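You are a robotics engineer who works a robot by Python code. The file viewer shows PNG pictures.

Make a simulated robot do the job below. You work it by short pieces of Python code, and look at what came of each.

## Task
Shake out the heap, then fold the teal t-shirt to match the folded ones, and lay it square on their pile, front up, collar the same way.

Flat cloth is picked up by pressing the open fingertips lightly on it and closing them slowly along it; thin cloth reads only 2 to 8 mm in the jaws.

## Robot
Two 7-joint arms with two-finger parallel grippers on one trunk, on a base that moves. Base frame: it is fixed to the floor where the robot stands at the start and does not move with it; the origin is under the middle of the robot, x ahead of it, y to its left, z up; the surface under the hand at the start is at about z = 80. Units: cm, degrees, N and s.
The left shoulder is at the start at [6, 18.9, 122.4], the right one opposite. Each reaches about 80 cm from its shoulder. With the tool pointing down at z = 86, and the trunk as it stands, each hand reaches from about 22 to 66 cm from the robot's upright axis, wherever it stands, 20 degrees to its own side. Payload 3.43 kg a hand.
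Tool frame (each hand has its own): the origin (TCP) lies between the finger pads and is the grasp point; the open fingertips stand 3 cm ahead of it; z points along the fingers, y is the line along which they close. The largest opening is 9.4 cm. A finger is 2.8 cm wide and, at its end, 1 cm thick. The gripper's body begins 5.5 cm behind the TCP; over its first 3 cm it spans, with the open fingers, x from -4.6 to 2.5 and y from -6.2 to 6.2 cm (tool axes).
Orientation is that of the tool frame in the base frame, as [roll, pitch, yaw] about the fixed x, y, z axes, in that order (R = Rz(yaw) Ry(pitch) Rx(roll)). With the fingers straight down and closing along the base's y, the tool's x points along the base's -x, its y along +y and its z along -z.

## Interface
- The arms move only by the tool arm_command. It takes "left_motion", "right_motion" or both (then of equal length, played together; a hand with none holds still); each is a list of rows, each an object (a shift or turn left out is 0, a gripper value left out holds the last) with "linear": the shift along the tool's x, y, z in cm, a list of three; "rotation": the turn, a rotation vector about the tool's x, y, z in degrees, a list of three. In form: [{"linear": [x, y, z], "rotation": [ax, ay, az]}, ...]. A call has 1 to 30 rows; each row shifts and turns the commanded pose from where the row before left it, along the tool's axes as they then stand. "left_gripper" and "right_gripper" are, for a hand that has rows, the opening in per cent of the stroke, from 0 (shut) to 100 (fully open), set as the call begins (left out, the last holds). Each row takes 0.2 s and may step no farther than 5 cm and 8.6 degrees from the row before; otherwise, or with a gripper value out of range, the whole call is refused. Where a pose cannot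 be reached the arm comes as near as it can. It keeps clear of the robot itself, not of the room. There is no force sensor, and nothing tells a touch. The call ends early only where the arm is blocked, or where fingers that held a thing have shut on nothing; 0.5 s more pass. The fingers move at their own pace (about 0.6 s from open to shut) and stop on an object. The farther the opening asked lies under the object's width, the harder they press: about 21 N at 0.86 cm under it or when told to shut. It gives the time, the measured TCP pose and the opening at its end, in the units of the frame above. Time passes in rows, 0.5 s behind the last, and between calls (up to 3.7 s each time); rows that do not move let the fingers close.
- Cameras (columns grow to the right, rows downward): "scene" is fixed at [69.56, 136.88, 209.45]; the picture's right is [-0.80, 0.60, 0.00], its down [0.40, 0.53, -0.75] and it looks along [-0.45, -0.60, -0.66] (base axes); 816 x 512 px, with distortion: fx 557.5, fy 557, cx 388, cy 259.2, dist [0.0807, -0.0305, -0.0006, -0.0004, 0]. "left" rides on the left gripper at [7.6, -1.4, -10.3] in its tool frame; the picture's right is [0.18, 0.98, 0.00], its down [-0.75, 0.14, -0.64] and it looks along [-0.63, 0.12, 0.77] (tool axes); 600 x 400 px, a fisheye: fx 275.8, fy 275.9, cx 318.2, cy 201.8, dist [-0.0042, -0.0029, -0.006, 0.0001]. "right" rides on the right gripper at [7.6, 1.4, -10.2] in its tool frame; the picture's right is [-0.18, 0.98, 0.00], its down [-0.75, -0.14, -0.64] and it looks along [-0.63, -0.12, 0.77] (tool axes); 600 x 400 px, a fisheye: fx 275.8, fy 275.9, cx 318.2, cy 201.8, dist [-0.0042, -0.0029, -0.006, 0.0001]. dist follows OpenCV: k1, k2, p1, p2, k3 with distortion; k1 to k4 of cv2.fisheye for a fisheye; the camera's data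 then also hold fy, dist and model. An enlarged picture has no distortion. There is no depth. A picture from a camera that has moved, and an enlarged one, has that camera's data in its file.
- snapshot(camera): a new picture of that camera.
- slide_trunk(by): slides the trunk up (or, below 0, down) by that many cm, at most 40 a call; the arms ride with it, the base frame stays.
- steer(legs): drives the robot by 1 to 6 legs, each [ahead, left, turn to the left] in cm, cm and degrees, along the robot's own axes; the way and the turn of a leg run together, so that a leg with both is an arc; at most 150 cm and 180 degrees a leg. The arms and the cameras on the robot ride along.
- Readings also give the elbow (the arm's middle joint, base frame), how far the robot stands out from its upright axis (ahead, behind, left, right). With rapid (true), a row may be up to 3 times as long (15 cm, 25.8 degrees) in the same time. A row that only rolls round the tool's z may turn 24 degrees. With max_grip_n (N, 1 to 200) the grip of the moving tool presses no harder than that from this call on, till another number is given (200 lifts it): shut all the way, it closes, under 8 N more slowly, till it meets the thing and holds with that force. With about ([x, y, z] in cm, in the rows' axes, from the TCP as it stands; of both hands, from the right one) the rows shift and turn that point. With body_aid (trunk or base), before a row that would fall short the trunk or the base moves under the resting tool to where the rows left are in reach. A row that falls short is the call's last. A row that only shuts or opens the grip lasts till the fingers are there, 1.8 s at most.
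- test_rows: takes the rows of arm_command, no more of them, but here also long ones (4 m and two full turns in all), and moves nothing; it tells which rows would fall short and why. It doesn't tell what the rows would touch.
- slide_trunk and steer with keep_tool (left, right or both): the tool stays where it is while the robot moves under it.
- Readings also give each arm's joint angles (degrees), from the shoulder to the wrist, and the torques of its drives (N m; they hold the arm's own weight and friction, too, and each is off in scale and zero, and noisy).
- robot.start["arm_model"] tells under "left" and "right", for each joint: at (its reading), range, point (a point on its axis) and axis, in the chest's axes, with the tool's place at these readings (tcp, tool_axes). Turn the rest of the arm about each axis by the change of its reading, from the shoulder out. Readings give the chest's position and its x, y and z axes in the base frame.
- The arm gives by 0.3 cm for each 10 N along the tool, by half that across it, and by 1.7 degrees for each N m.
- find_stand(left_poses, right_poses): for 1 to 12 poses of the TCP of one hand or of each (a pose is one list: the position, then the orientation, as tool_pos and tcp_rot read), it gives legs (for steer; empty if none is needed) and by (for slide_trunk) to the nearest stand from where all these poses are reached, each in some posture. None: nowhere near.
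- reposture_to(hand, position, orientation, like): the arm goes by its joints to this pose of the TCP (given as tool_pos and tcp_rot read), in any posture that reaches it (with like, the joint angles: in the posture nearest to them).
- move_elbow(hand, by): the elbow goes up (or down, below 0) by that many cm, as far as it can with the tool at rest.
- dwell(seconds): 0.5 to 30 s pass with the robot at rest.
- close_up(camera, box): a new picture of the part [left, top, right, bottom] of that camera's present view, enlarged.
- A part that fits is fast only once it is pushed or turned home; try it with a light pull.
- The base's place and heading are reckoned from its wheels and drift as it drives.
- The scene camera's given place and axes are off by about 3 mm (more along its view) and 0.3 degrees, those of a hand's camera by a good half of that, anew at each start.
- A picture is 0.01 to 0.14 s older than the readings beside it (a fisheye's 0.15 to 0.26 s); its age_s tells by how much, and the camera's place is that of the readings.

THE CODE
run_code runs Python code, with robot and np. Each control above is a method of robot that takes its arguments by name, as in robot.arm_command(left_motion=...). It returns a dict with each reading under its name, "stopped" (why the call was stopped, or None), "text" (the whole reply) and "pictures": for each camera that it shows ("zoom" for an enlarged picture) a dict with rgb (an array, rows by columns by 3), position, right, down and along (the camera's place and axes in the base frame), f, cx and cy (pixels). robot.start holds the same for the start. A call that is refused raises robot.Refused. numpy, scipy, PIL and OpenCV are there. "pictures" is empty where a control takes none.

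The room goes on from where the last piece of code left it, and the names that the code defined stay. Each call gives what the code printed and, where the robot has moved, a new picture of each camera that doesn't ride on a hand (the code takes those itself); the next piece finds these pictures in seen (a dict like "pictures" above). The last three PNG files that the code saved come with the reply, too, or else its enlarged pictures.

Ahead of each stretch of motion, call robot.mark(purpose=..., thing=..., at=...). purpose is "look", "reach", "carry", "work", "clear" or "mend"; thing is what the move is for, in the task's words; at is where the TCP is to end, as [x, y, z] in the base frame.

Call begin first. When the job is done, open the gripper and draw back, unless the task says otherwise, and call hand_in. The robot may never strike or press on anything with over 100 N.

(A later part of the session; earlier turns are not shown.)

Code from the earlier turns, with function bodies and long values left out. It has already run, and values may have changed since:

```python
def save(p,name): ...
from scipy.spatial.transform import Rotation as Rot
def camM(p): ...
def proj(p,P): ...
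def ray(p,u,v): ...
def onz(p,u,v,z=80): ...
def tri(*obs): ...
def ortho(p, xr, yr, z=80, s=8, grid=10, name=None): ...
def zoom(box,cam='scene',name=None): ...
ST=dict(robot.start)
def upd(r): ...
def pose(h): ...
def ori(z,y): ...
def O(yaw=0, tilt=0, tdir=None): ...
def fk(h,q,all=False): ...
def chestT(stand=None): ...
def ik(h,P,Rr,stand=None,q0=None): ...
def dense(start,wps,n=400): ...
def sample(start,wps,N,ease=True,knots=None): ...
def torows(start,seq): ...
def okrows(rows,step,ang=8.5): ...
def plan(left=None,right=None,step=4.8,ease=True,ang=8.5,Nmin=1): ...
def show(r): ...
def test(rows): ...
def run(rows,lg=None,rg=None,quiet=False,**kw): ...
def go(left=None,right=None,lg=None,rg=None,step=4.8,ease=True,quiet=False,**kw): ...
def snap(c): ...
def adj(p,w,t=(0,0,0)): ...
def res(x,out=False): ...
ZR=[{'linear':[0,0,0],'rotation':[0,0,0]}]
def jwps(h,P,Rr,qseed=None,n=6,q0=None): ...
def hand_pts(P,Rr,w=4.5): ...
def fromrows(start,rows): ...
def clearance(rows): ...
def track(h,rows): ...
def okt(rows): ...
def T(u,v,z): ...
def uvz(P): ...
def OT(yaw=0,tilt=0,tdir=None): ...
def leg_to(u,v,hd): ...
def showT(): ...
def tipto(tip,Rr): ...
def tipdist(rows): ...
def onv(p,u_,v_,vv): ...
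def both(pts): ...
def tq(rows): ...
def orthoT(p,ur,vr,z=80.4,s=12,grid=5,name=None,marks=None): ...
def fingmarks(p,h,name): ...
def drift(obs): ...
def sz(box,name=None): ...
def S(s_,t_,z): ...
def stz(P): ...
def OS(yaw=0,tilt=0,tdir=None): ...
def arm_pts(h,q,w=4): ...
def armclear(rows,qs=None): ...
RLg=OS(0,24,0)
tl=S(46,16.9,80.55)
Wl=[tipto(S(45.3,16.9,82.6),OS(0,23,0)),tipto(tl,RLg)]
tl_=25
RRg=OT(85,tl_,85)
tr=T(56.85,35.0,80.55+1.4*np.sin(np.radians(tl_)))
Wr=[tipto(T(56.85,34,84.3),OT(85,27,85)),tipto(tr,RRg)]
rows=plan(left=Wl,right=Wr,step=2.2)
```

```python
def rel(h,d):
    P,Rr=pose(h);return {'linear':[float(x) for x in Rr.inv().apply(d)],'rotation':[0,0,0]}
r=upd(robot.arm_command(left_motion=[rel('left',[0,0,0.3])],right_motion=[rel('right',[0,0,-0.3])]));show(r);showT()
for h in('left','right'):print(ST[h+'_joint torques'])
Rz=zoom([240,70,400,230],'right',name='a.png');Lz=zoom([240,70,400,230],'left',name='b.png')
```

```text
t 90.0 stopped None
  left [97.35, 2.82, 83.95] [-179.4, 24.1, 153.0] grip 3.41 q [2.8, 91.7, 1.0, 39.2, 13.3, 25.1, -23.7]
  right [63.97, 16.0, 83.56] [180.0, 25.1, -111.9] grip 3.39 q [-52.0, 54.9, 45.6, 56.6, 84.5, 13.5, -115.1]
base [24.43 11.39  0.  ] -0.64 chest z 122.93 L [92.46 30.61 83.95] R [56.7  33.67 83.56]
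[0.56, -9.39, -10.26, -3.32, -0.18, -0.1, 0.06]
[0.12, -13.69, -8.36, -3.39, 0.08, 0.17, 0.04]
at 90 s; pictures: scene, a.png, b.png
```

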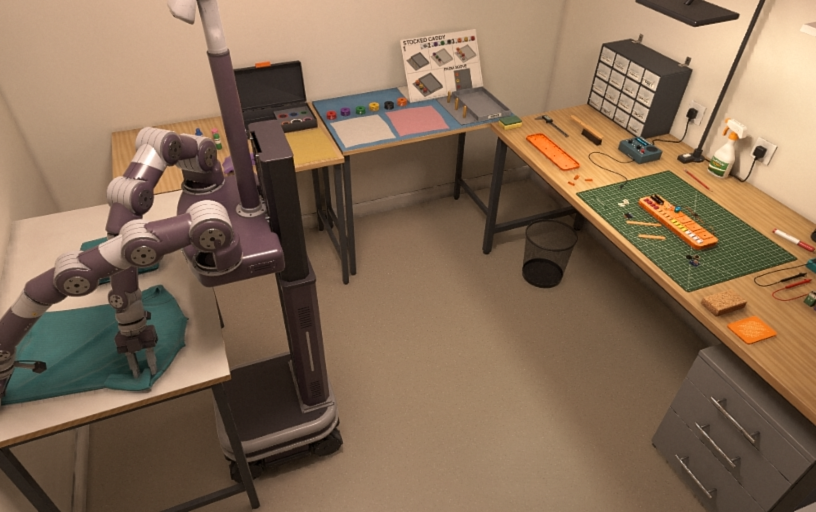

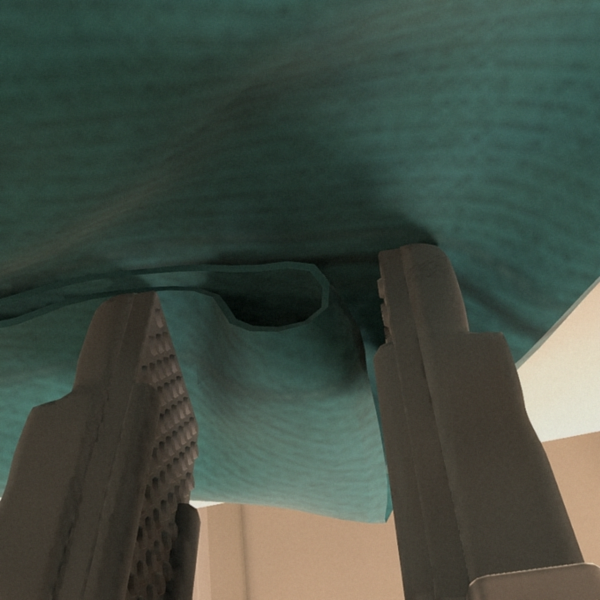

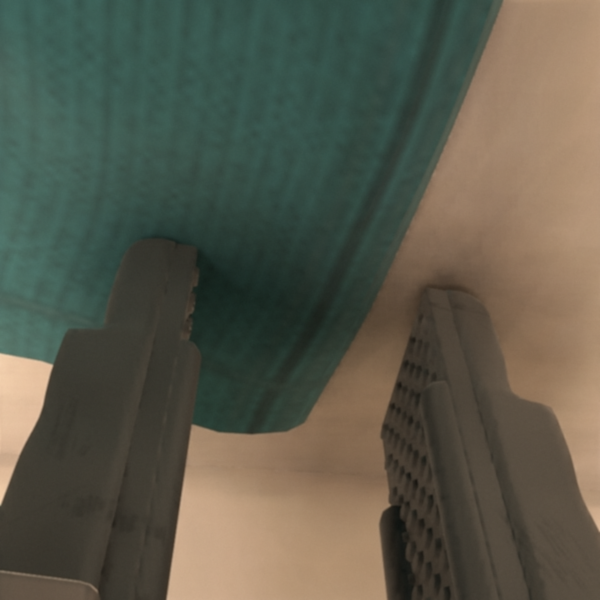

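```python
OFF={'left':np.zeros(3),'right':np.zeros(3)}   # commanded minus measured, while pressing
def meas(h): return np.array(ST[h+'_tool_pos'],float),Rot.from_euler('xyz',ST[h+'_tcp_rot'],degrees=True)
def pose(h):
    P,Rr=meas(h);return P+OFF[h],Rr
def tdir_(k): return S(0,k,0)-S(0,0,0)
r=upd(robot.arm_command(left_motion=[rel('left',tdir_(-0.2))]*4+ZR*2,right_motion=ZR*6,left_gripper=0,right_gripper=0,max_grip_n=20));show(r);showT()
Rz=zoom([240,70,400,230],'right',name='a.png');Lz=zoom([240,70,400,230],'left',name='b.png');Zc=sz([0,330,180,410],'c.png')
```

```text
t 91.2 stopped None
  left [96.99, 2.18, 83.99] [-179.8, 24.3, 152.8] grip 0.27 q [1.9, 90.4, 1.9, 40.8, 12.5, 23.6, -22.3]
  right [63.99, 16.08, 83.53] [-179.9, 24.9, -111.9] grip 0.27 q [-52.1, 55.2, 45.0, 57.0, 84.0, 13.3, -114.5]
base [24.43 11.4   0.  ] -0.64 chest z 122.94 L [92.29 29.89 83.99] R [56.69 33.75 83.53]
at 91 s; pictures: scene, a.png, b.png, c.png
```

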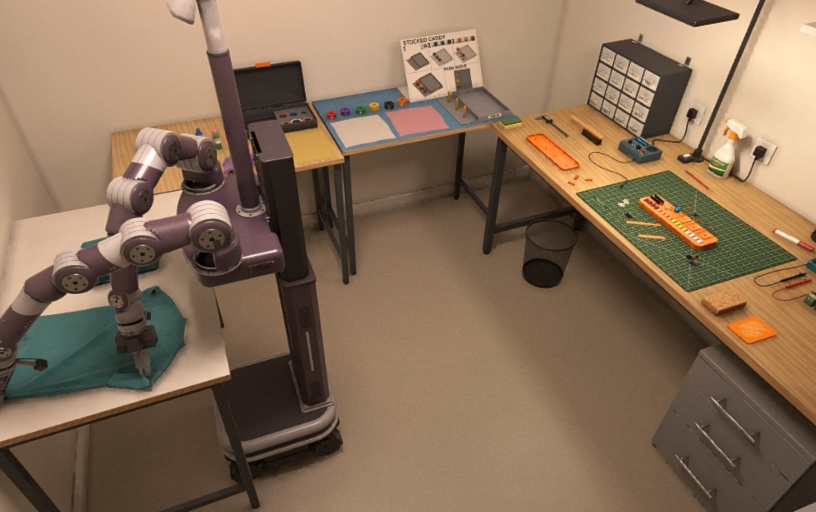

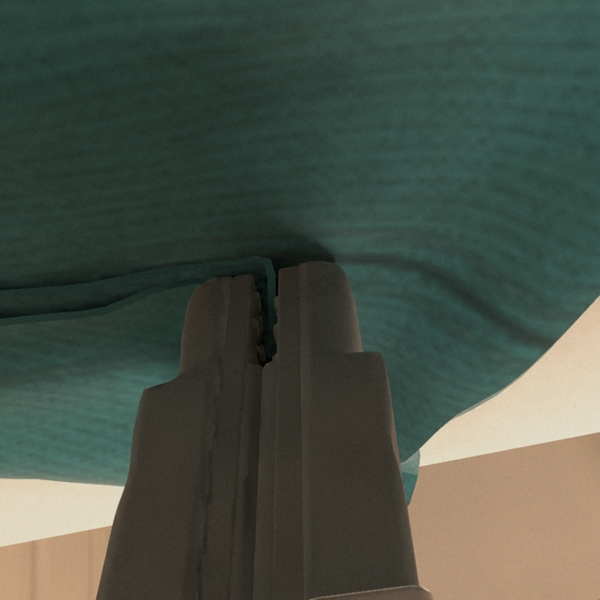

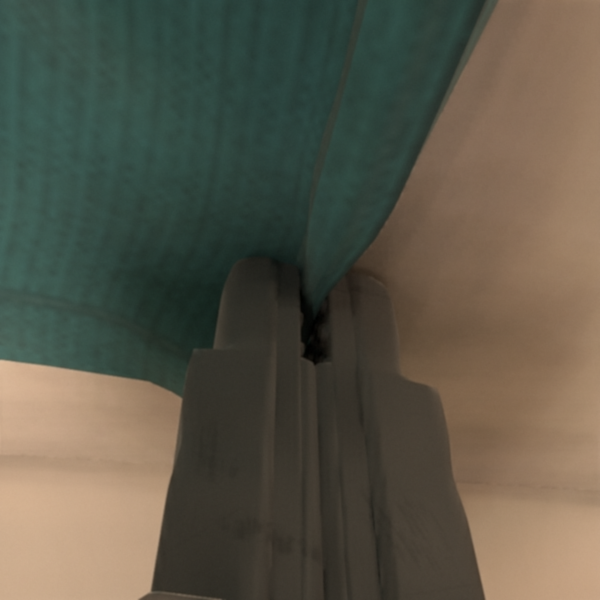

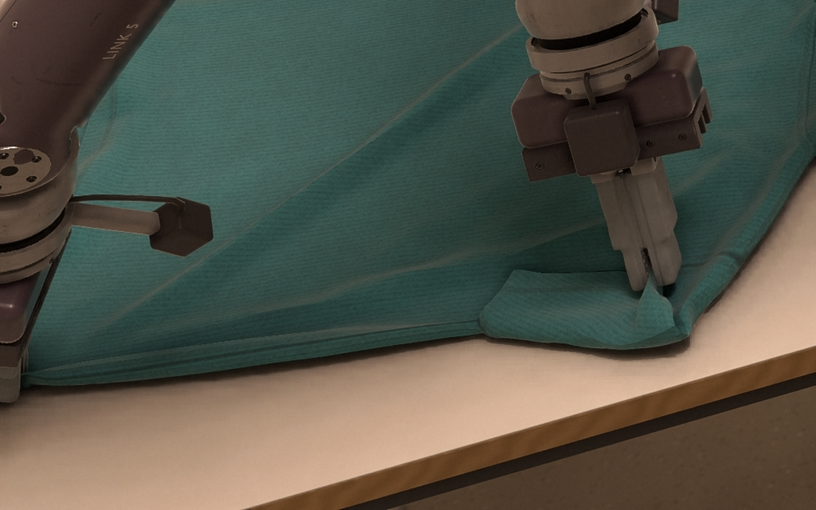

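```python
OFF['left']=-T(0.1,0,0.38)
print(stz(meas('left')[0]+meas('left')[1].apply([0,0,3])),stz(meas('right')[0]+meas('right')[1].apply([0,0,3])))
Wl=[tipto(S(46.1,15.6,82.8),OS(0,25,0)),tipto(S(46.1,13.8,85),OS(0,26,3)),tipto(S(46.1,10.7,85.8),OS(0,28,10)),tipto(S(46.1,7.7,84.7),OS(0,31,20)),tipto(S(46.1,6.0,82.6),OS(0,34,28))]
Wr=[tipto(S(10,13,85.5),OT(85,33,82)),tipto(S(11.3,9,89.5),OT(83,38,78)),tipto(S(12,3,89.8),OT(82,38,76)),tipto(S(12.1,-2,86.5),OT(80,36,76)),tipto(S(12.1,-4.3,82.6),OT(80,35,78))]
rows=plan(left=Wl,right=Wr,step=2.4,ang=5);print(armclear(rows),tipdist(rows));track('right',rows);okt(rows)
```

```text
[46.14 16.14 81.26] [ 9.08 14.71 80.81]
end q {'left': array([-15.9,  76.2,  29.6,  30.3, -52.3,  23.3,  51.1]), 'right': array([ -23.7,   20.5,   94. ,   57.5,  114.3,   31.1, -169.1])}
[ 1.9  3.6  5.5  6.8  8.3  9.8 10.9 11.8 12.4 12.5 12.4 12.  11.6 11.3] [36.8 36.6 36.3 36.  35.6 35.3 35.2 35.2 35.2 35.3 35.4 35.5 35.5 35.5]
right 1 [63.9 14.9 86.3] [ -49.8   43.    61.4   51.1   93.    16.  -125.1] 0.0
right 3 [63.6 12.4 89.8] [ -46.1   27.5   77.9   48.8  101.5   19.5 -135.7] 0.0
right 5 [62.8  9.  91.9] [ -41.5   14.8   89.5   50.4  106.5   22.7 -143.4] 0.0
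right 7 [61.2  4.9 92.2] [ -36.1    7.4   94.    57.   109.8   25.4 -151.7] 0.0
right 9 [59.5  1.3 90.9] [ -30.8    7.    94.    63.   113.    27.9 -159.9] 0.0
right 11 [58.2 -1.3 87.7] [ -26.2   13.5   94.    61.9  114.9   30.1 -166.6] 0.0
right 13 [57.6 -2.5 85.1] [ -23.7   20.5   94.    57.5  114.3   31.1 -169.1] 0.0
14 rows: every row is in reach
at 91 s; pictures: scene
```

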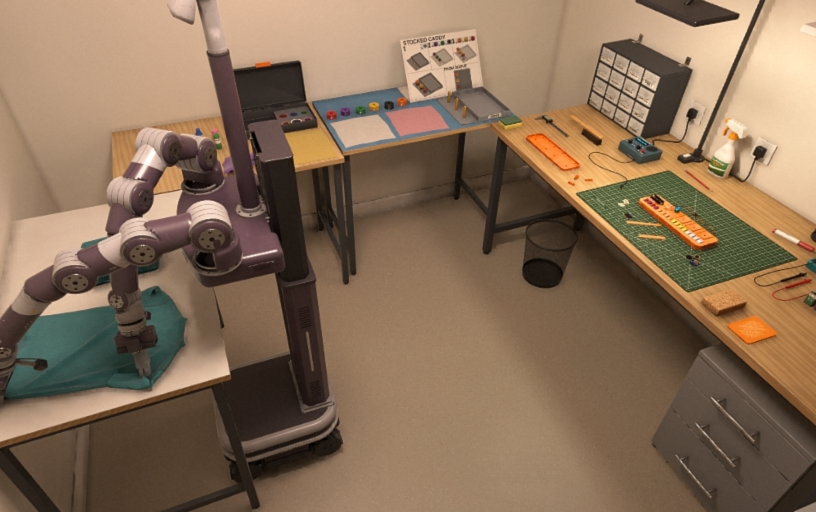

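```python
Wr=[tipto(S(10,13,85.5),OT(85,32,82)),tipto(S(11.3,9,89.5),OT(83,35,74)),tipto(S(12,3,89.8),OT(82,31,66)),tipto(S(12.1,-2,86.5),OT(80,27,60)),tipto(S(12.1,-4.3,82.4),OT(80,24,60))]
rows=plan(left=Wl,right=Wr,step=2.4,ang=5);print(armclear(rows))
if okt(rows):
    robot.mark(purpose='work',thing='fold the left side of the teal t-shirt over its back',at=[float(x) for x in Wr[-1][0]])
    run({h:v[:5] for h,v in rows.items()},max_grip_n=200);showT();OFF['left']=np.zeros(3)
    rest={h:v[5:] for h,v in rows.items()}
    save(snap('right'),'a.png');save(snap('left'),'b.png');Zc=sz([0,280,200,410],'c.png')
```

```text
end q {'left': array([-15.9,  76.2,  29.6,  30.2, -52.3,  23.3,  51. ]), 'right': array([ -34.6,   15.3,   94. ,   58.6,  126.2,   13.8, -171. ])}
[ 1.8  3.3  5.   6.1  7.2  8.5  9.2  9.8 10.1 10.2  9.9  9.2  8.5  8.1]
14 rows: right hand would fall short: row 14 (row 14: joint 3, 7 at its end (1 is at the shoulder); short by 1.2 cm and 1.0 degrees; another posture of the arm reaches the last pose; with body_aid the robot looks for a place from which the rows are in reach)
at 91 s; pictures: scene
```

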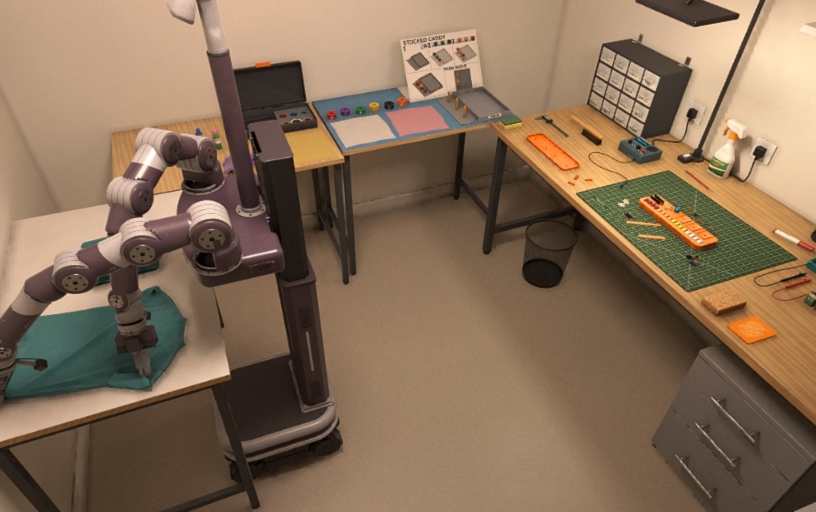

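```python
Wr=[tipto(S(10,13,85.5),OT(85,32,85)),tipto(S(11.3,9,89.5),OT(84,35,85)),tipto(S(12,3,89.8),OT(83,35,87)),tipto(S(12.1,-2,86.5),OT(82,34,90)),tipto(S(12.1,-4.3,82.6),OT(82,33,92))]
rows=plan(left=Wl,right=Wr,step=2.4,ang=5);print(armclear(rows))
if okt(rows):
    robot.mark(purpose='work',thing='fold the left side of the teal t-shirt over its back',at=[float(x) for x in Wr[-1][0]])
    run({h:v[:5] for h,v in rows.items()},max_grip_n=200);showT();OFF['left']=np.zeros(3)
    rest={h:v[5:] for h,v in rows.items()}
    save(snap('right'),'a.png');save(snap('left'),'b.png');Zc=sz([0,280,200,410],'c.png')
```

```text
end q {'left': array([-15.9,  76.2,  29.6,  30.2, -52.3,  23.3,  51.1]), 'right': array([ -21.8,   26.3,   84.9,   58.3,   92.7,   31. , -150.4])}
[ 1.9  3.2  4.8  5.9  7.   8.3  9.4 10.5 11.1 11.5 11.5 11.2 10.7 10.4]
14 rows: every row is in reach
t 92.8 stopped None
  left [96.07, 0.51, 87.2] [179.1, 25.3, 152.9] grip 0.27 q [-0.5, 80.3, 5.9, 50.7, 9.8, 18.1, -17.9]
  right [63.5, 10.75, 91.38] [179.4, 34.2, -112.6] grip 0.27 q [-43.1, 25.0, 73.4, 57.1, 95.3, 22.4, -132.1]
base [24.43 11.4   0.  ] -0.64 chest z 122.94 L [91.89 28.03 87.2 ] R [57.75 28.5  91.38]
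at 93 s; pictures: scene, a.png, b.png, c.png
```

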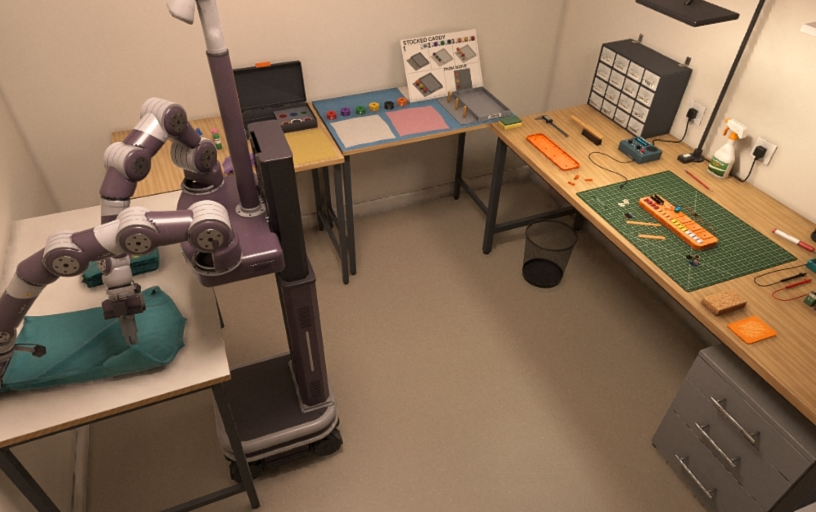

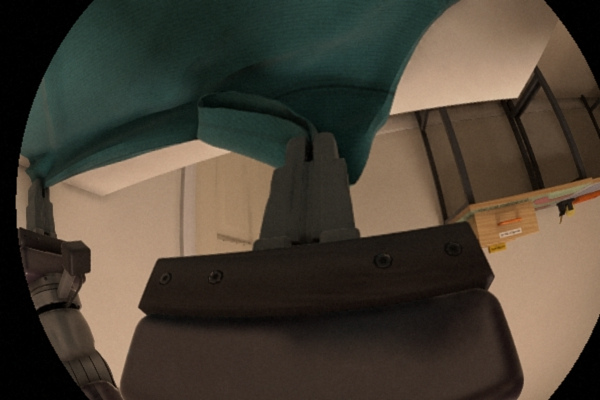

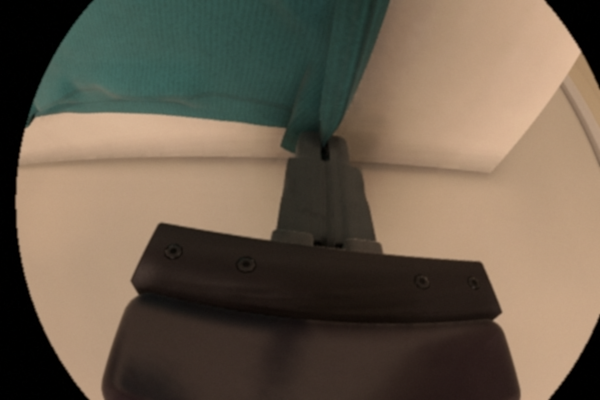

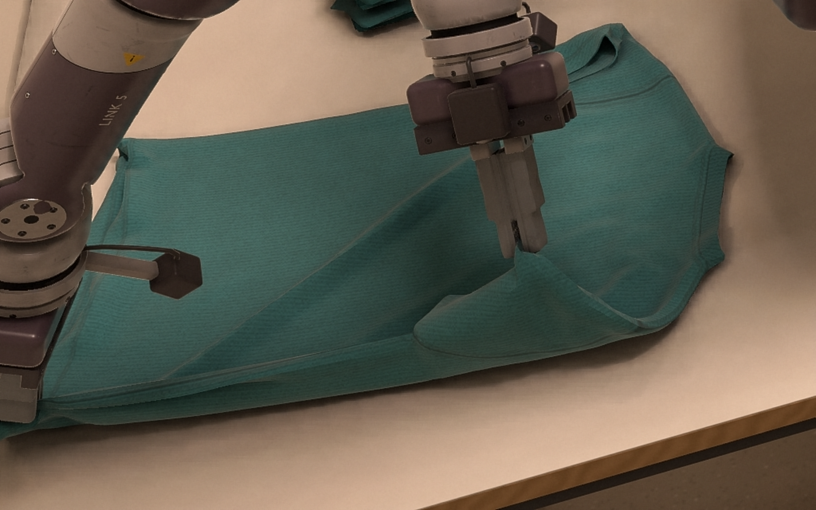

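```python
run(rest);showT()
Rr3=snap('right');Ll3=snap('left');save(Ll3,'b.png');Zc=sz([0,280,200,410],'a.png')
def sline(t0,t1,s0=-2,s1=50): return [uvz(S(s0,t0,0))[:2],uvz(S(s1,t1,0))[:2]]
orthoT(Zc,(38,100),(-10,42),name='c.png',s=14,z=80.8,marks=[sline(9.7,10.8),sline(-9.8,-8.7)]);
```

```text
t 96.0 stopped None
  left [91.73, -7.61, 85.02] [162.4, 29.4, 148.5] grip 0.27 q [-16.1, 76.4, 26.2, 35.2, -55.7, 22.6, 55.2]
  right [58.15, -2.69, 85.04] [173.6, 32.7, -116.3] grip 0.27 q [-22.0, 24.3, 88.8, 54.8, 90.4, 31.1, -147.8]
base [24.43 11.39  0.  ] -0.64 chest z 122.95 L [90.06 19.01 85.02] R [56.48 14.09 85.04]
at 96 s; pictures: scene, b.png, a.png, c.png
```

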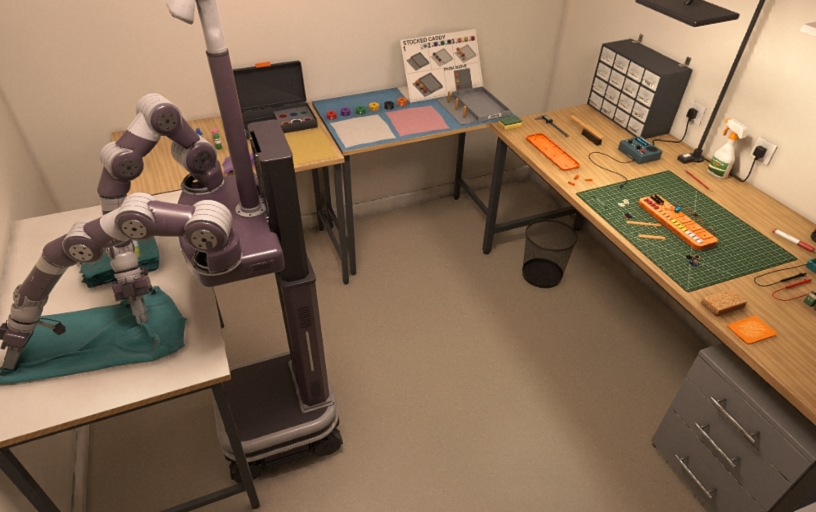

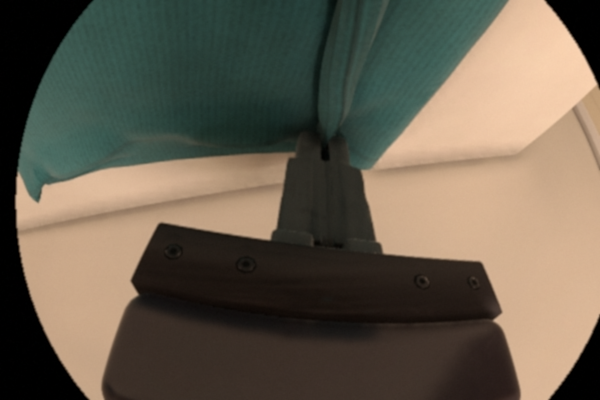

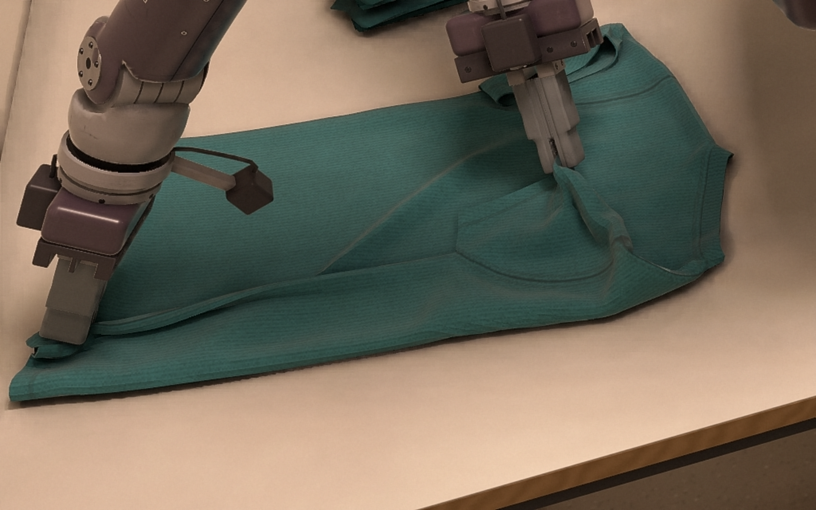

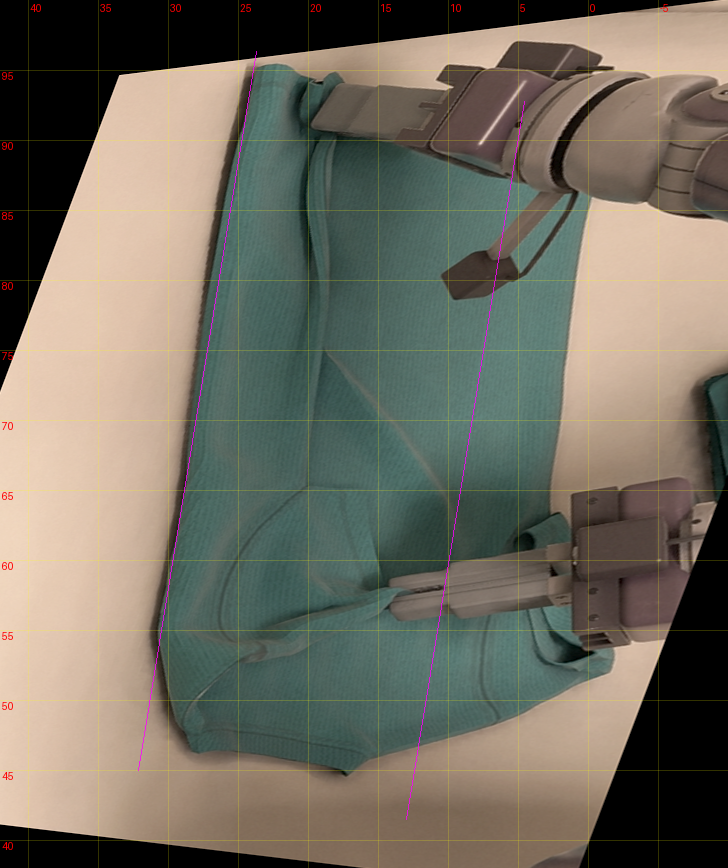

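```python
Wl=[tipto(S(46.1,5.7,82.2),OS(0,35,31))]
Wr=[tipto(S(9.8,-3.0,82.2),OT(92,31,98))]
rows=plan(left=Wl,right=Wr,step=1.2,ang=5)
if okt(rows):
    run(rows);showT()
    Zc=sz([110,300,200,375],'a.png')
    orthoT(Zc,(40,72),(0,40),name='c.png',s=20,z=80.8,marks=[sline(9.7,10.8),sline(-9.8,-8.7)]);zoom([200,40,480,240],'right',name='b.png')
```

```text
3 rows: every row is in reach
t 97.0 stopped None
  left [91.58, -7.67, 84.77] [160.4, 29.1, 147.5] grip 0.26 q [-16.8, 77.4, 26.3, 33.8, -57.2, 24.4, 56.1]
  right [56.8, -0.31, 84.83] [176.3, 30.7, -105.6] grip 0.27 q [-27.5, 24.3, 88.2, 54.9, 87.0, 29.1, -148.9]
base [24.43 11.39  0.  ] -0.64 chest z 122.95 L [89.93 18.91 84.77] R [54.5  15.99 84.83]
at 97 s; pictures: scene, a.png, c.png, b.png
```

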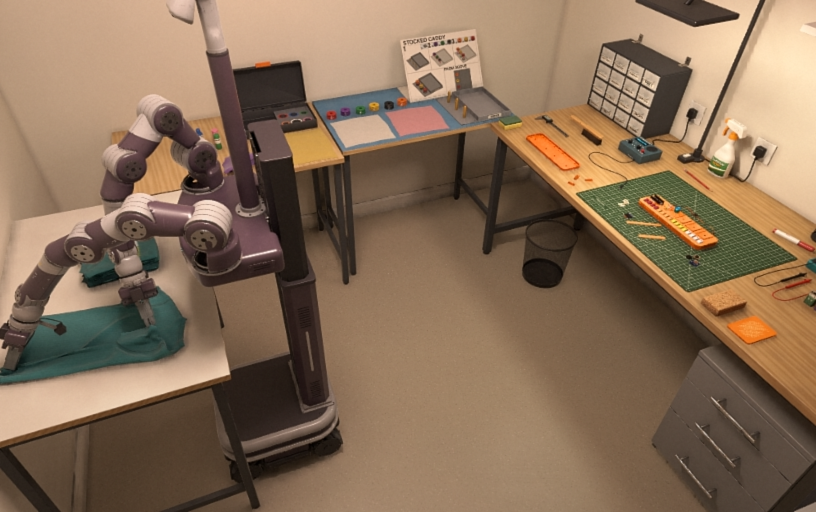

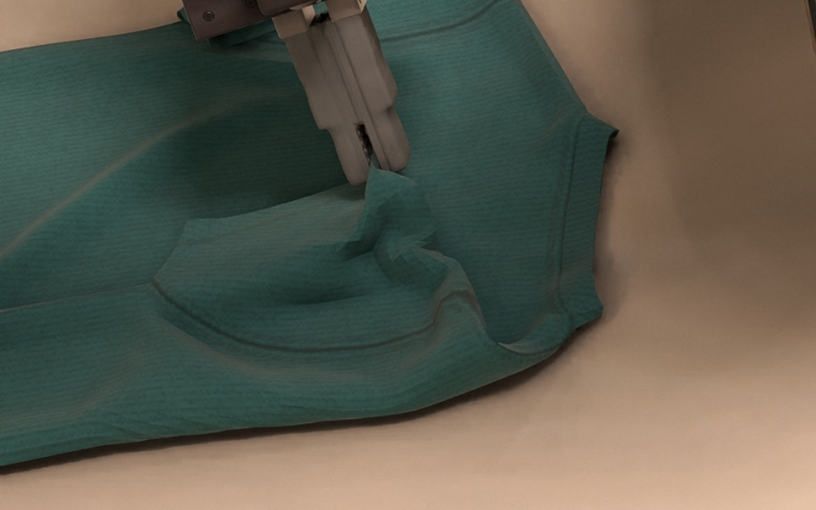

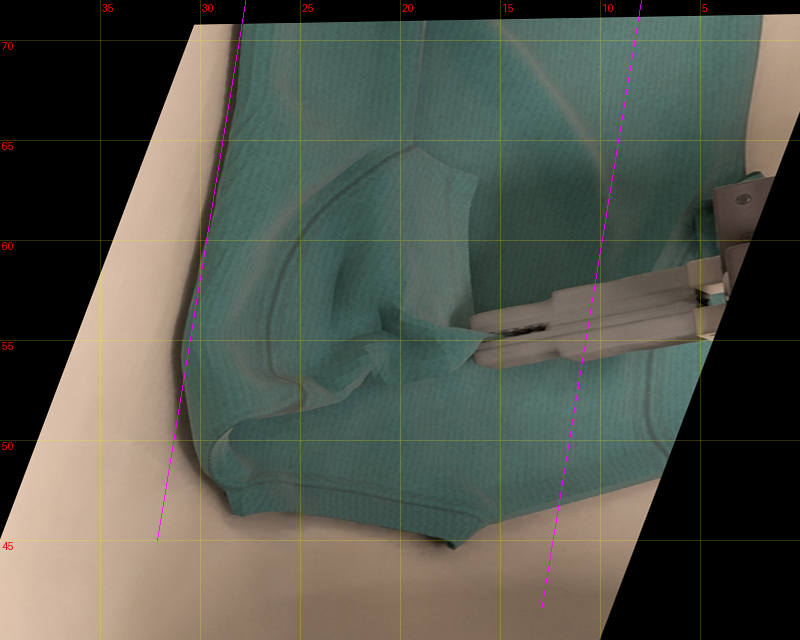

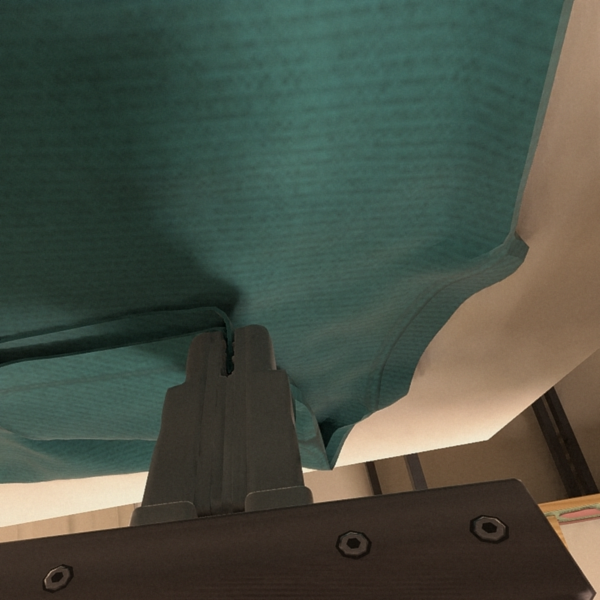

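```python
go(right=[tipto(S(10.2,-4.2,82.3),OT(92,31,98))],step=1.5,quiet=True)
robot.mark(purpose='clear',thing='left side of the teal t-shirt',at=[float(x) for x in S(44,0,90)])
Pl,Rl=pose('left');Pr,Rr_=pose('right')
Wl=[tipto(S(46.1,3.0,82.2),OS(0,34,28)),tipto(S(45.5,1.2,83.2),OS(0,32,22)),tipto(S(43,2,88),OS(-10,26,10))]
Wr=[tipto(S(10.2,-4.6,83.6),OT(92,31,98)),tipto(S(10.5,-6,86.5),OT(88,28,92)),tipto(S(13,-10,90),OT(78,22,80))]
rows=plan(left=Wl,right=Wr,step=2.5);rows={h:ZR+v for h,v in rows.items()};print(armclear(rows))
if okt(rows):
    run(rows,lg=38,rg=42);showT()
    Zc=sz([0,280,200,410],'a.png');save(snap('left'),'b.png')
    orthoT(Zc,(38,100),(-10,42),name='c.png',s=14,z=80.8,marks=[sline(9.7,10.8),sline(-9.8,-8.7)]);
```

```text
end q {'left': array([-15.6,  63.7,  17.8,  62.2, -31.9,  12.9,  25.3]), 'right': array([ -20.6,    1.2,   82.2,   82.8,   83.2,   19. , -138.9])}
[ 9.2  8.7  8.2  8.6  9.5 10.8 12.3 13.2]
8 rows: every row is in reach
t 100.3 stopped None
  left [87.58, -9.14, 90.7] [170.1, 24.5, 140.7] grip 3.56 q [-15.8, 60.1, 26.6, 55.9, -31.6, 14.0, 25.0]
  right [56.08, -7.48, 92.79] [179.2, 22.1, -119.0] grip 3.96 q [-20.7, 1.0, 82.7, 83.0, 85.2, 19.0, -140.6]
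base [24.43 11.39  0.  ] -0.64 chest z 123.16 L [86.52 16.35 90.7 ] R [55.87  8.91 92.79]
at 100 s; pictures: scene, a.png, b.png, c.png
```

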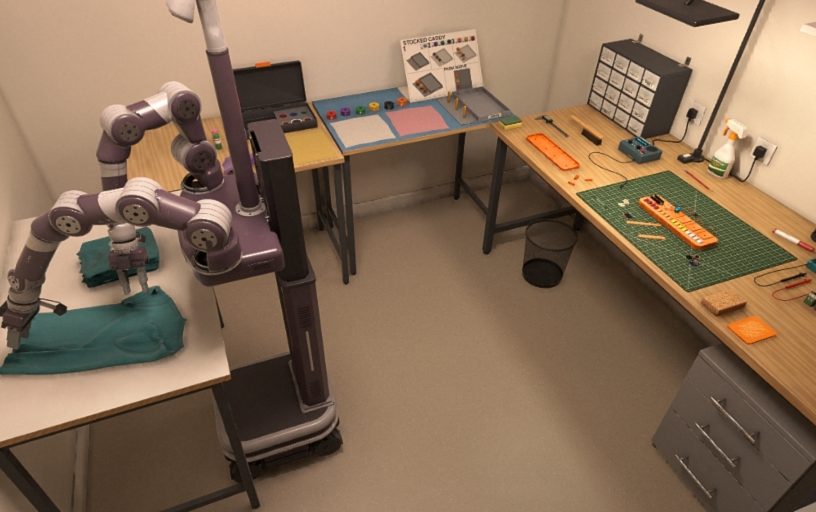

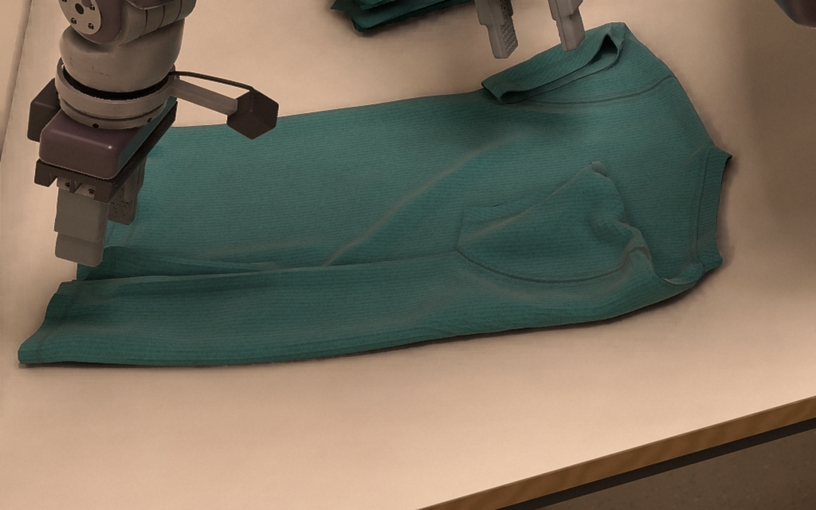

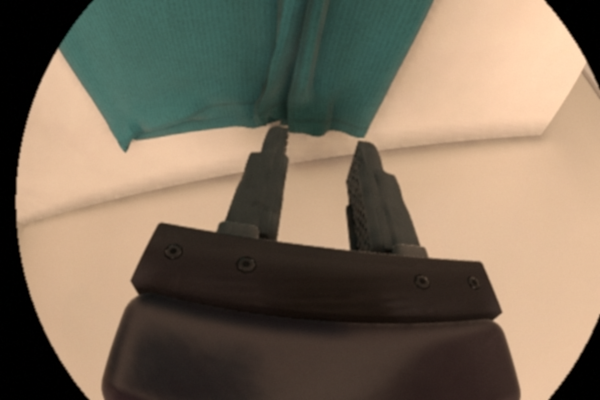

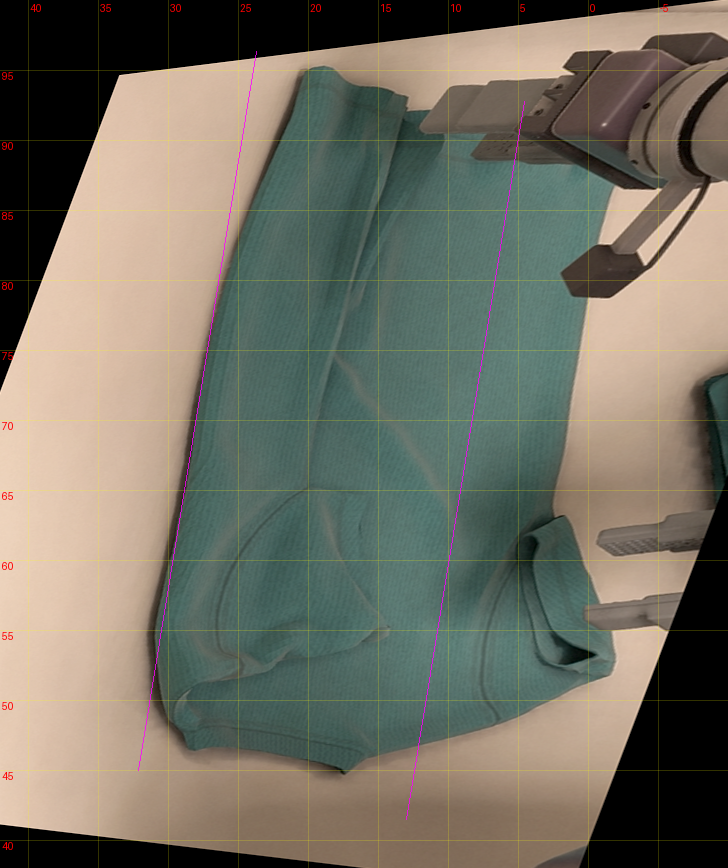

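```python
Lz=zoom([60,0,440,200],'left',name='a.png');Zh=sz([0,315,80,385],'b.png')
orthoT(Lz,(72,100),(-8,30),name='c.png',s=22,z=80.6,marks=[sline(9.7,10.8),sline(-9.8,-8.7)]);
```

```text
at 100 s; pictures: a.png, b.png, c.png
```

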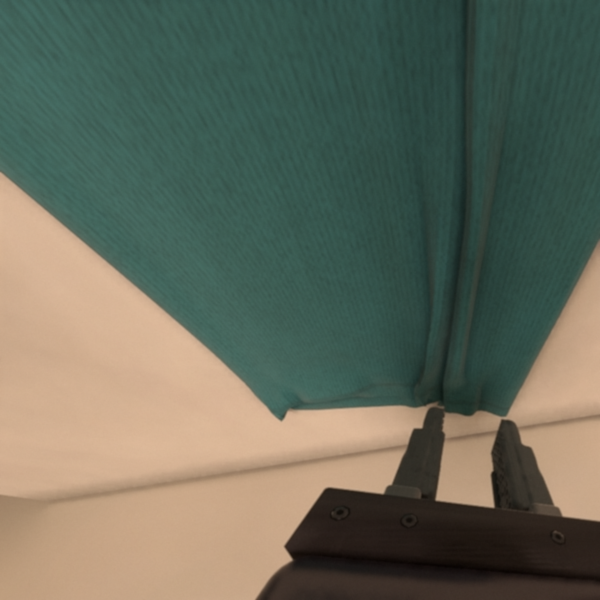

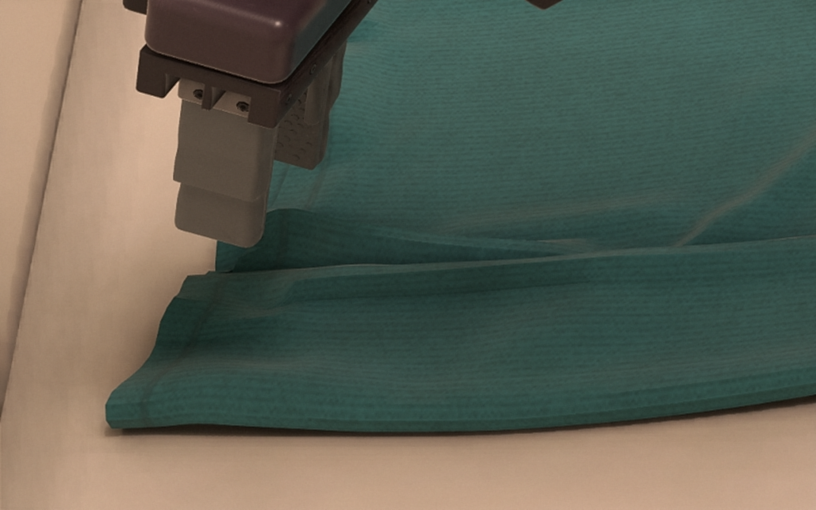

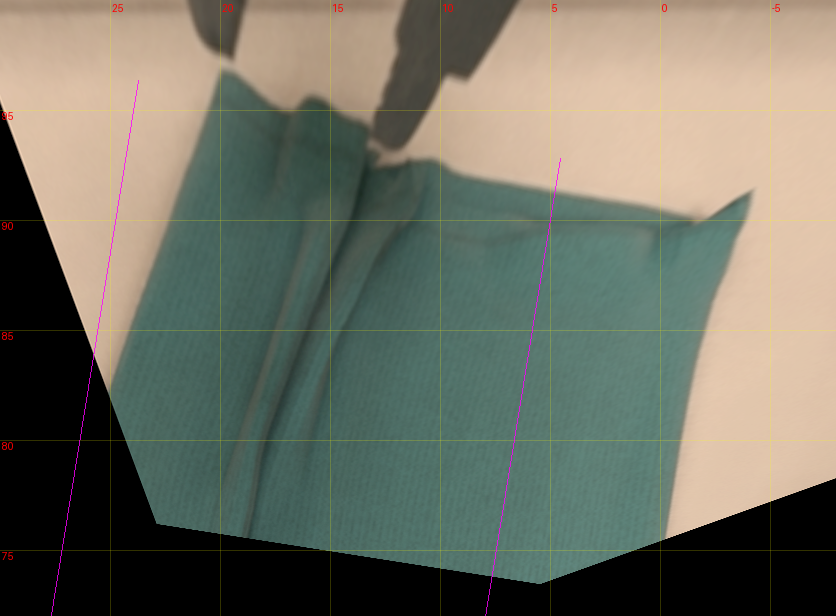

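```python
print([stz(onz(Lz,*a,80.4)).tolist() for a in[(0,172),(130,280),(220,358),(260,402),(282,420)]])
print(stz(T(91,20,0)),stz(T(91,21.8,0)))
Wl=[tipto(S(44,4,88.5),OS(-5,25,5)),tipto(S(45,5.2,86),OS(0,24,2)),tipto(S(45,5.5,83.6),OS(0,23,0))]
Wr=[tipto(S(28,-15.5,90.5),OS(55,14,55)),tipto(S(42,-15.5,87),OS(8,12,15)),tipto(S(45.5,-15.4,83.2),OS(0,11,0))]
rows=plan(left=Wl,right=Wr);print(armclear(rows))
if okt(rows):
    robot.mark(purpose='reach',thing='right side edge of the teal t-shirt',at=[float(x) for x in Wr[-1][0]])
    run(rows,lg=0,rg=37);showT()
    Rz=zoom([200,20,440,240],'right',name='a.png');Lz=zoom([200,20,440,240],'left',name='b.png');Zc=sz([130,275,200,330],'c.png')
```

```text
[[33.97, -16.77, 80.4], [37.63, -16.57, 80.4], [42.64, -16.58, 80.4], [47.48, -17.54, 80.4], [50.32, -17.53, 80.4]]
[45.43  6.18  0.  ] [45.11  7.95  0.  ]
end q {'left': array([-9.5, 77.2, 13.5, 47.4,  0.6, 18.9, -1. ]), 'right': array([-8.3, 88. , -9.1, 57.4, -6.2, 33.4, 23.2])}
[12.7 12.7 13.2 13.2 12.  10.7  9.1  8.2  7.6  7.6  7.7  7.7]
12 rows: every row is in reach
t 103.2 stopped None
  left [91.08, -6.88, 86.3] [-179.8, 23.1, 152.6] grip 0.0 q [-9.5, 76.2, 13.6, 49.5, 1.5, 17.5, -2.1]
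  right [82.65, -26.01, 86.18] [-179.9, 10.8, 152.8] grip 3.47 q [-8.3, 89.1, -12.8, 60.6, -6.5, 32.9, 23.5]
base [24.43 11.39  0.  ] -0.64 chest z 123.17 L [89.23 19.52 86.3 ] R [86.64 -1.22 86.18]
at 103 s; pictures: scene, a.png, b.png, c.png
```

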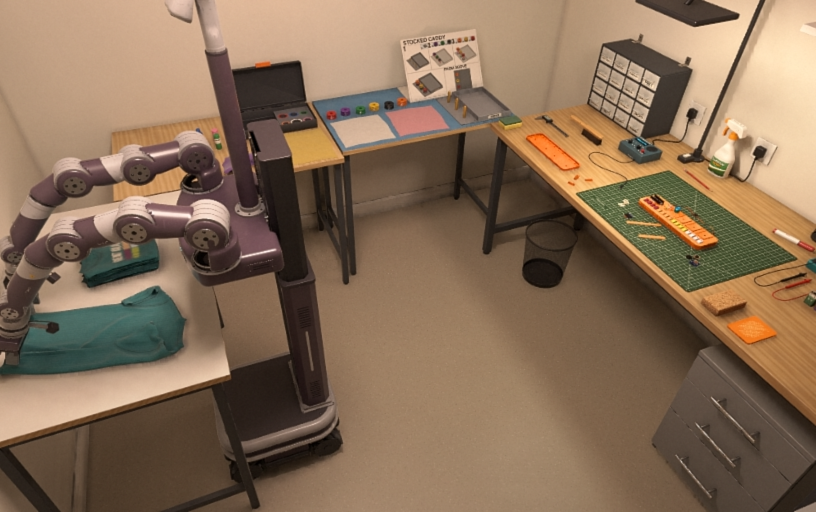

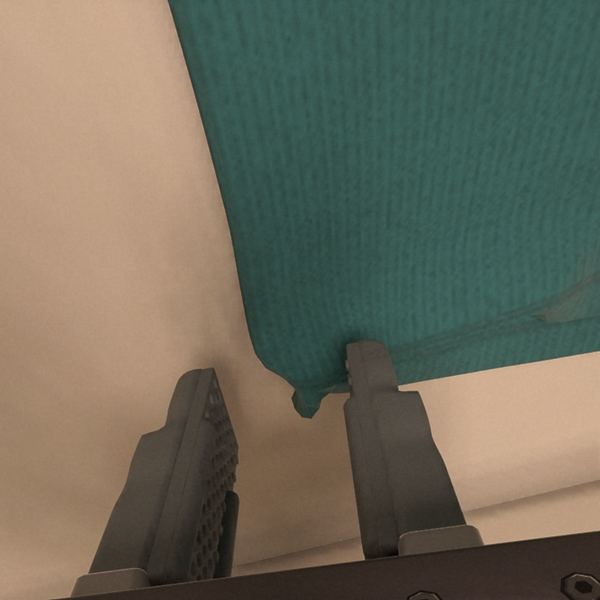

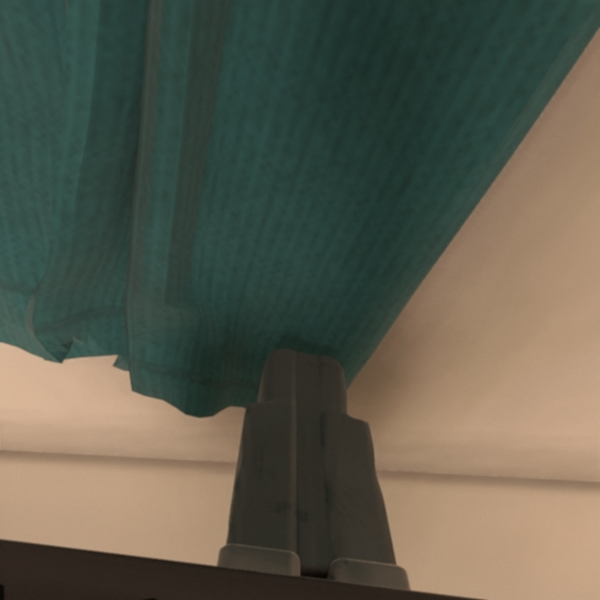

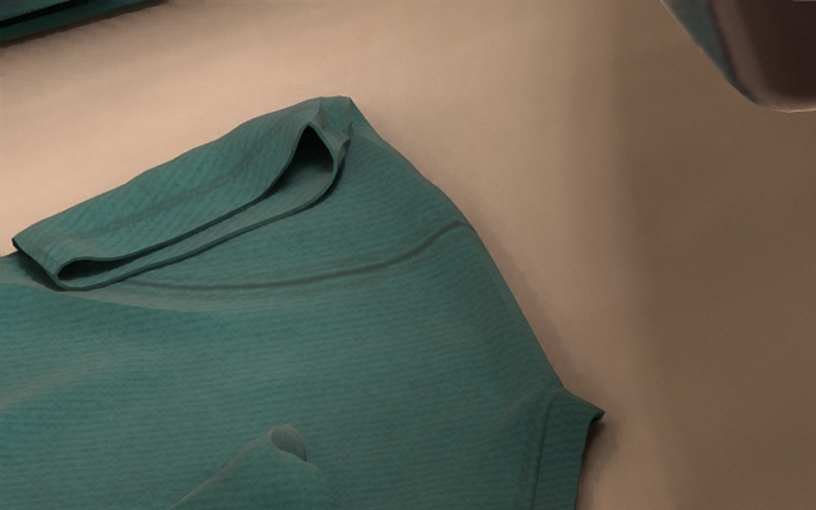

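```python
print([stz(onz(Rz,*a,80.5)).tolist() for a in[(168,0),(230,235),(256,355),(308,415)]])
print([stz(onz(Lz,*a,81)).tolist() for a in[(598,30),(450,240),(350,385),(130,385),(135,200)]])
ZRc=Zc
Wl=[tipto(S(45,5.5,81.45),OS(0,23,0))];Wr=[tipto(S(45,-15.4,80.65),OS(0,11,0))]
robot.mark(purpose='mend',thing='buckled hem end of the teal t-shirt',at=[float(x) for x in S(44,9.2,84.2)])
go(left=Wl,right=Wr,step=1.2);showT()
for h,W in(('left',Wl),('right',Wr)): print(h,uvz(meas(h)[0]-W[-1][0]),ST[h+'_joint torques'])
Rz=zoom([240,70,400,230],'right',name='a.png');Lz=zoom([200,20,440,240],'left',name='b.png')
```

```text
[[37.25, -16.41, 80.5], [41.99, -16.47, 80.5], [45.88, -16.71, 80.5], [48.81, -15.49, 80.5]]
[[36.59, 9.14, 81.0], [41.05, 8.4, 81.0], [47.13, 7.47, 81.0], [49.16, -0.18, 81.0], [41.67, 0.73, 81.0]]
t 104.2 stopped None
  left [91.21, -6.77, 84.22] [-179.8, 22.9, 153.2] grip 0.0 q [-9.4, 81.1, 12.1, 45.5, 1.0, 18.3, -1.2]
  right [82.12, -25.61, 83.57] [-179.9, 11.0, 152.9] grip 3.47 q [-8.7, 92.1, -11.8, 58.3, -6.9, 31.1, 24.2]
base [24.43 11.39  0.  ] -0.64 chest z 123.17 L [89.32 19.66 84.22] R [86.02 -0.99 83.57]
left [0.03 0.04 0.01] [0.1, -11.29, -13.98, -4.01, 0.08, -0.44, 0.16]
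right [-0.06  0.05 -0.02] [0.15, -17.52, -10.31, -4.21, 0.01, -0.2, -0.01]
at 104 s; pictures: scene, a.png, b.png
```

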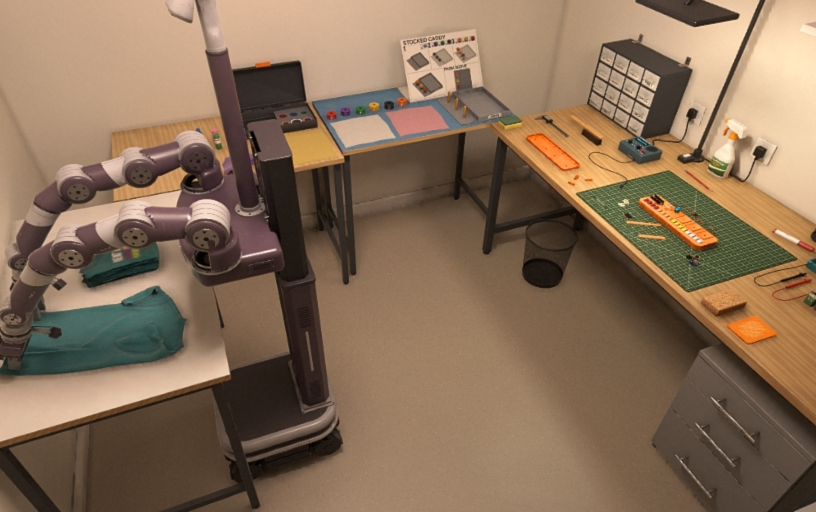

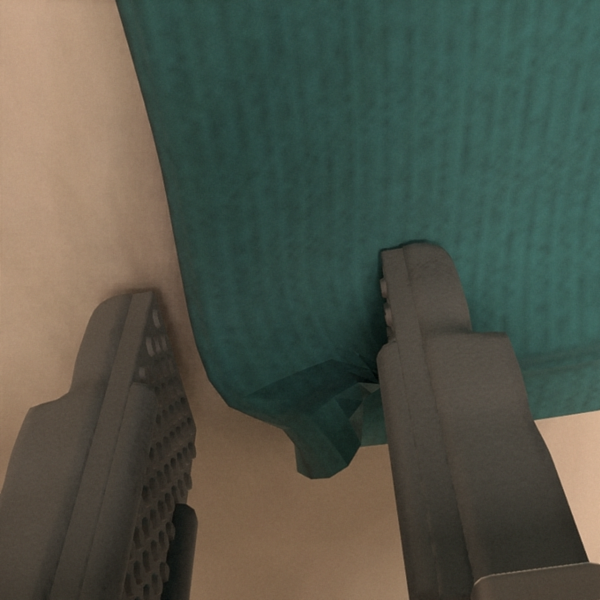

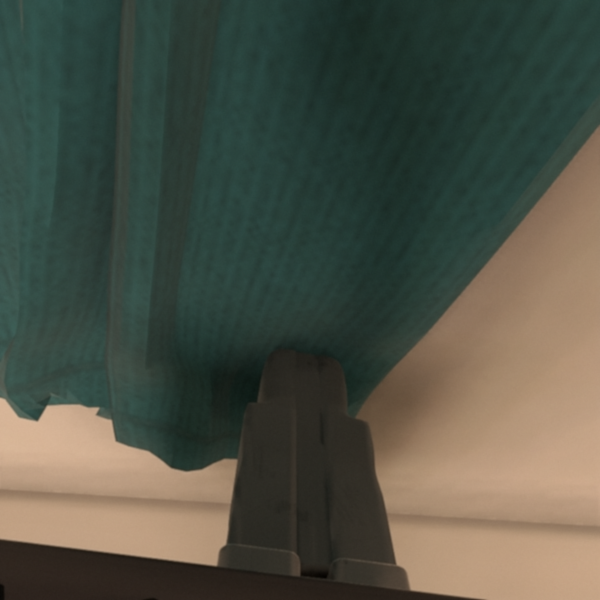

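```python
rl=[rel('left',[0,0,-0.12])]+[rel('left',tdir_(0.74))]*5
rr=[rel('right',[0,0,-0.3])]+ZR*5
cmdR=meas('right')[0]+np.array([0,0,-0.3])
r=upd(robot.arm_command(left_motion=rl,right_motion=rr));show(r);showT();print(uvz(meas('right')[0]-cmdR))
for h in('left','right'):print(ST[h+'_joint torques'])
Rz=zoom([240,70,400,230],'right',name='a.png');Lz=zoom([100,0,440,240],'left',name='b.png');Zc=sz([0,280,200,410])
orthoT(Zc,(38,100),(-10,42),name='c.png',s=14,z=80.8,marks=[sline(9.7,10.8),sline(-9.8,-8.7)]);
```

```text
t 105.8 stopped None
  left [92.87, -3.52, 84.19] [-179.7, 22.9, 153.2] grip 0.0 q [-5.3, 81.5, 12.0, 44.6, 5.9, 19.0, -9.6]
  right [82.24, -25.6, 83.32] [-180.0, 11.0, 152.9] grip 3.48 q [-8.7, 92.8, -11.9, 57.2, -6.7, 31.4, 24.0]
base [24.43 11.39  0.  ] -0.64 chest z 123.17 L [89.98 23.25 84.19] R [86.13 -0.95 83.32]
[0.11 0.04 0.05]
[2.22, -11.04, -14.08, -4.78, 0.07, -0.35, 0.15]
[0.4, -16.91, -10.09, -4.37, -0.1, -0.07, 0.02]
at 106 s; pictures: scene, a.png, b.png, c.png
```

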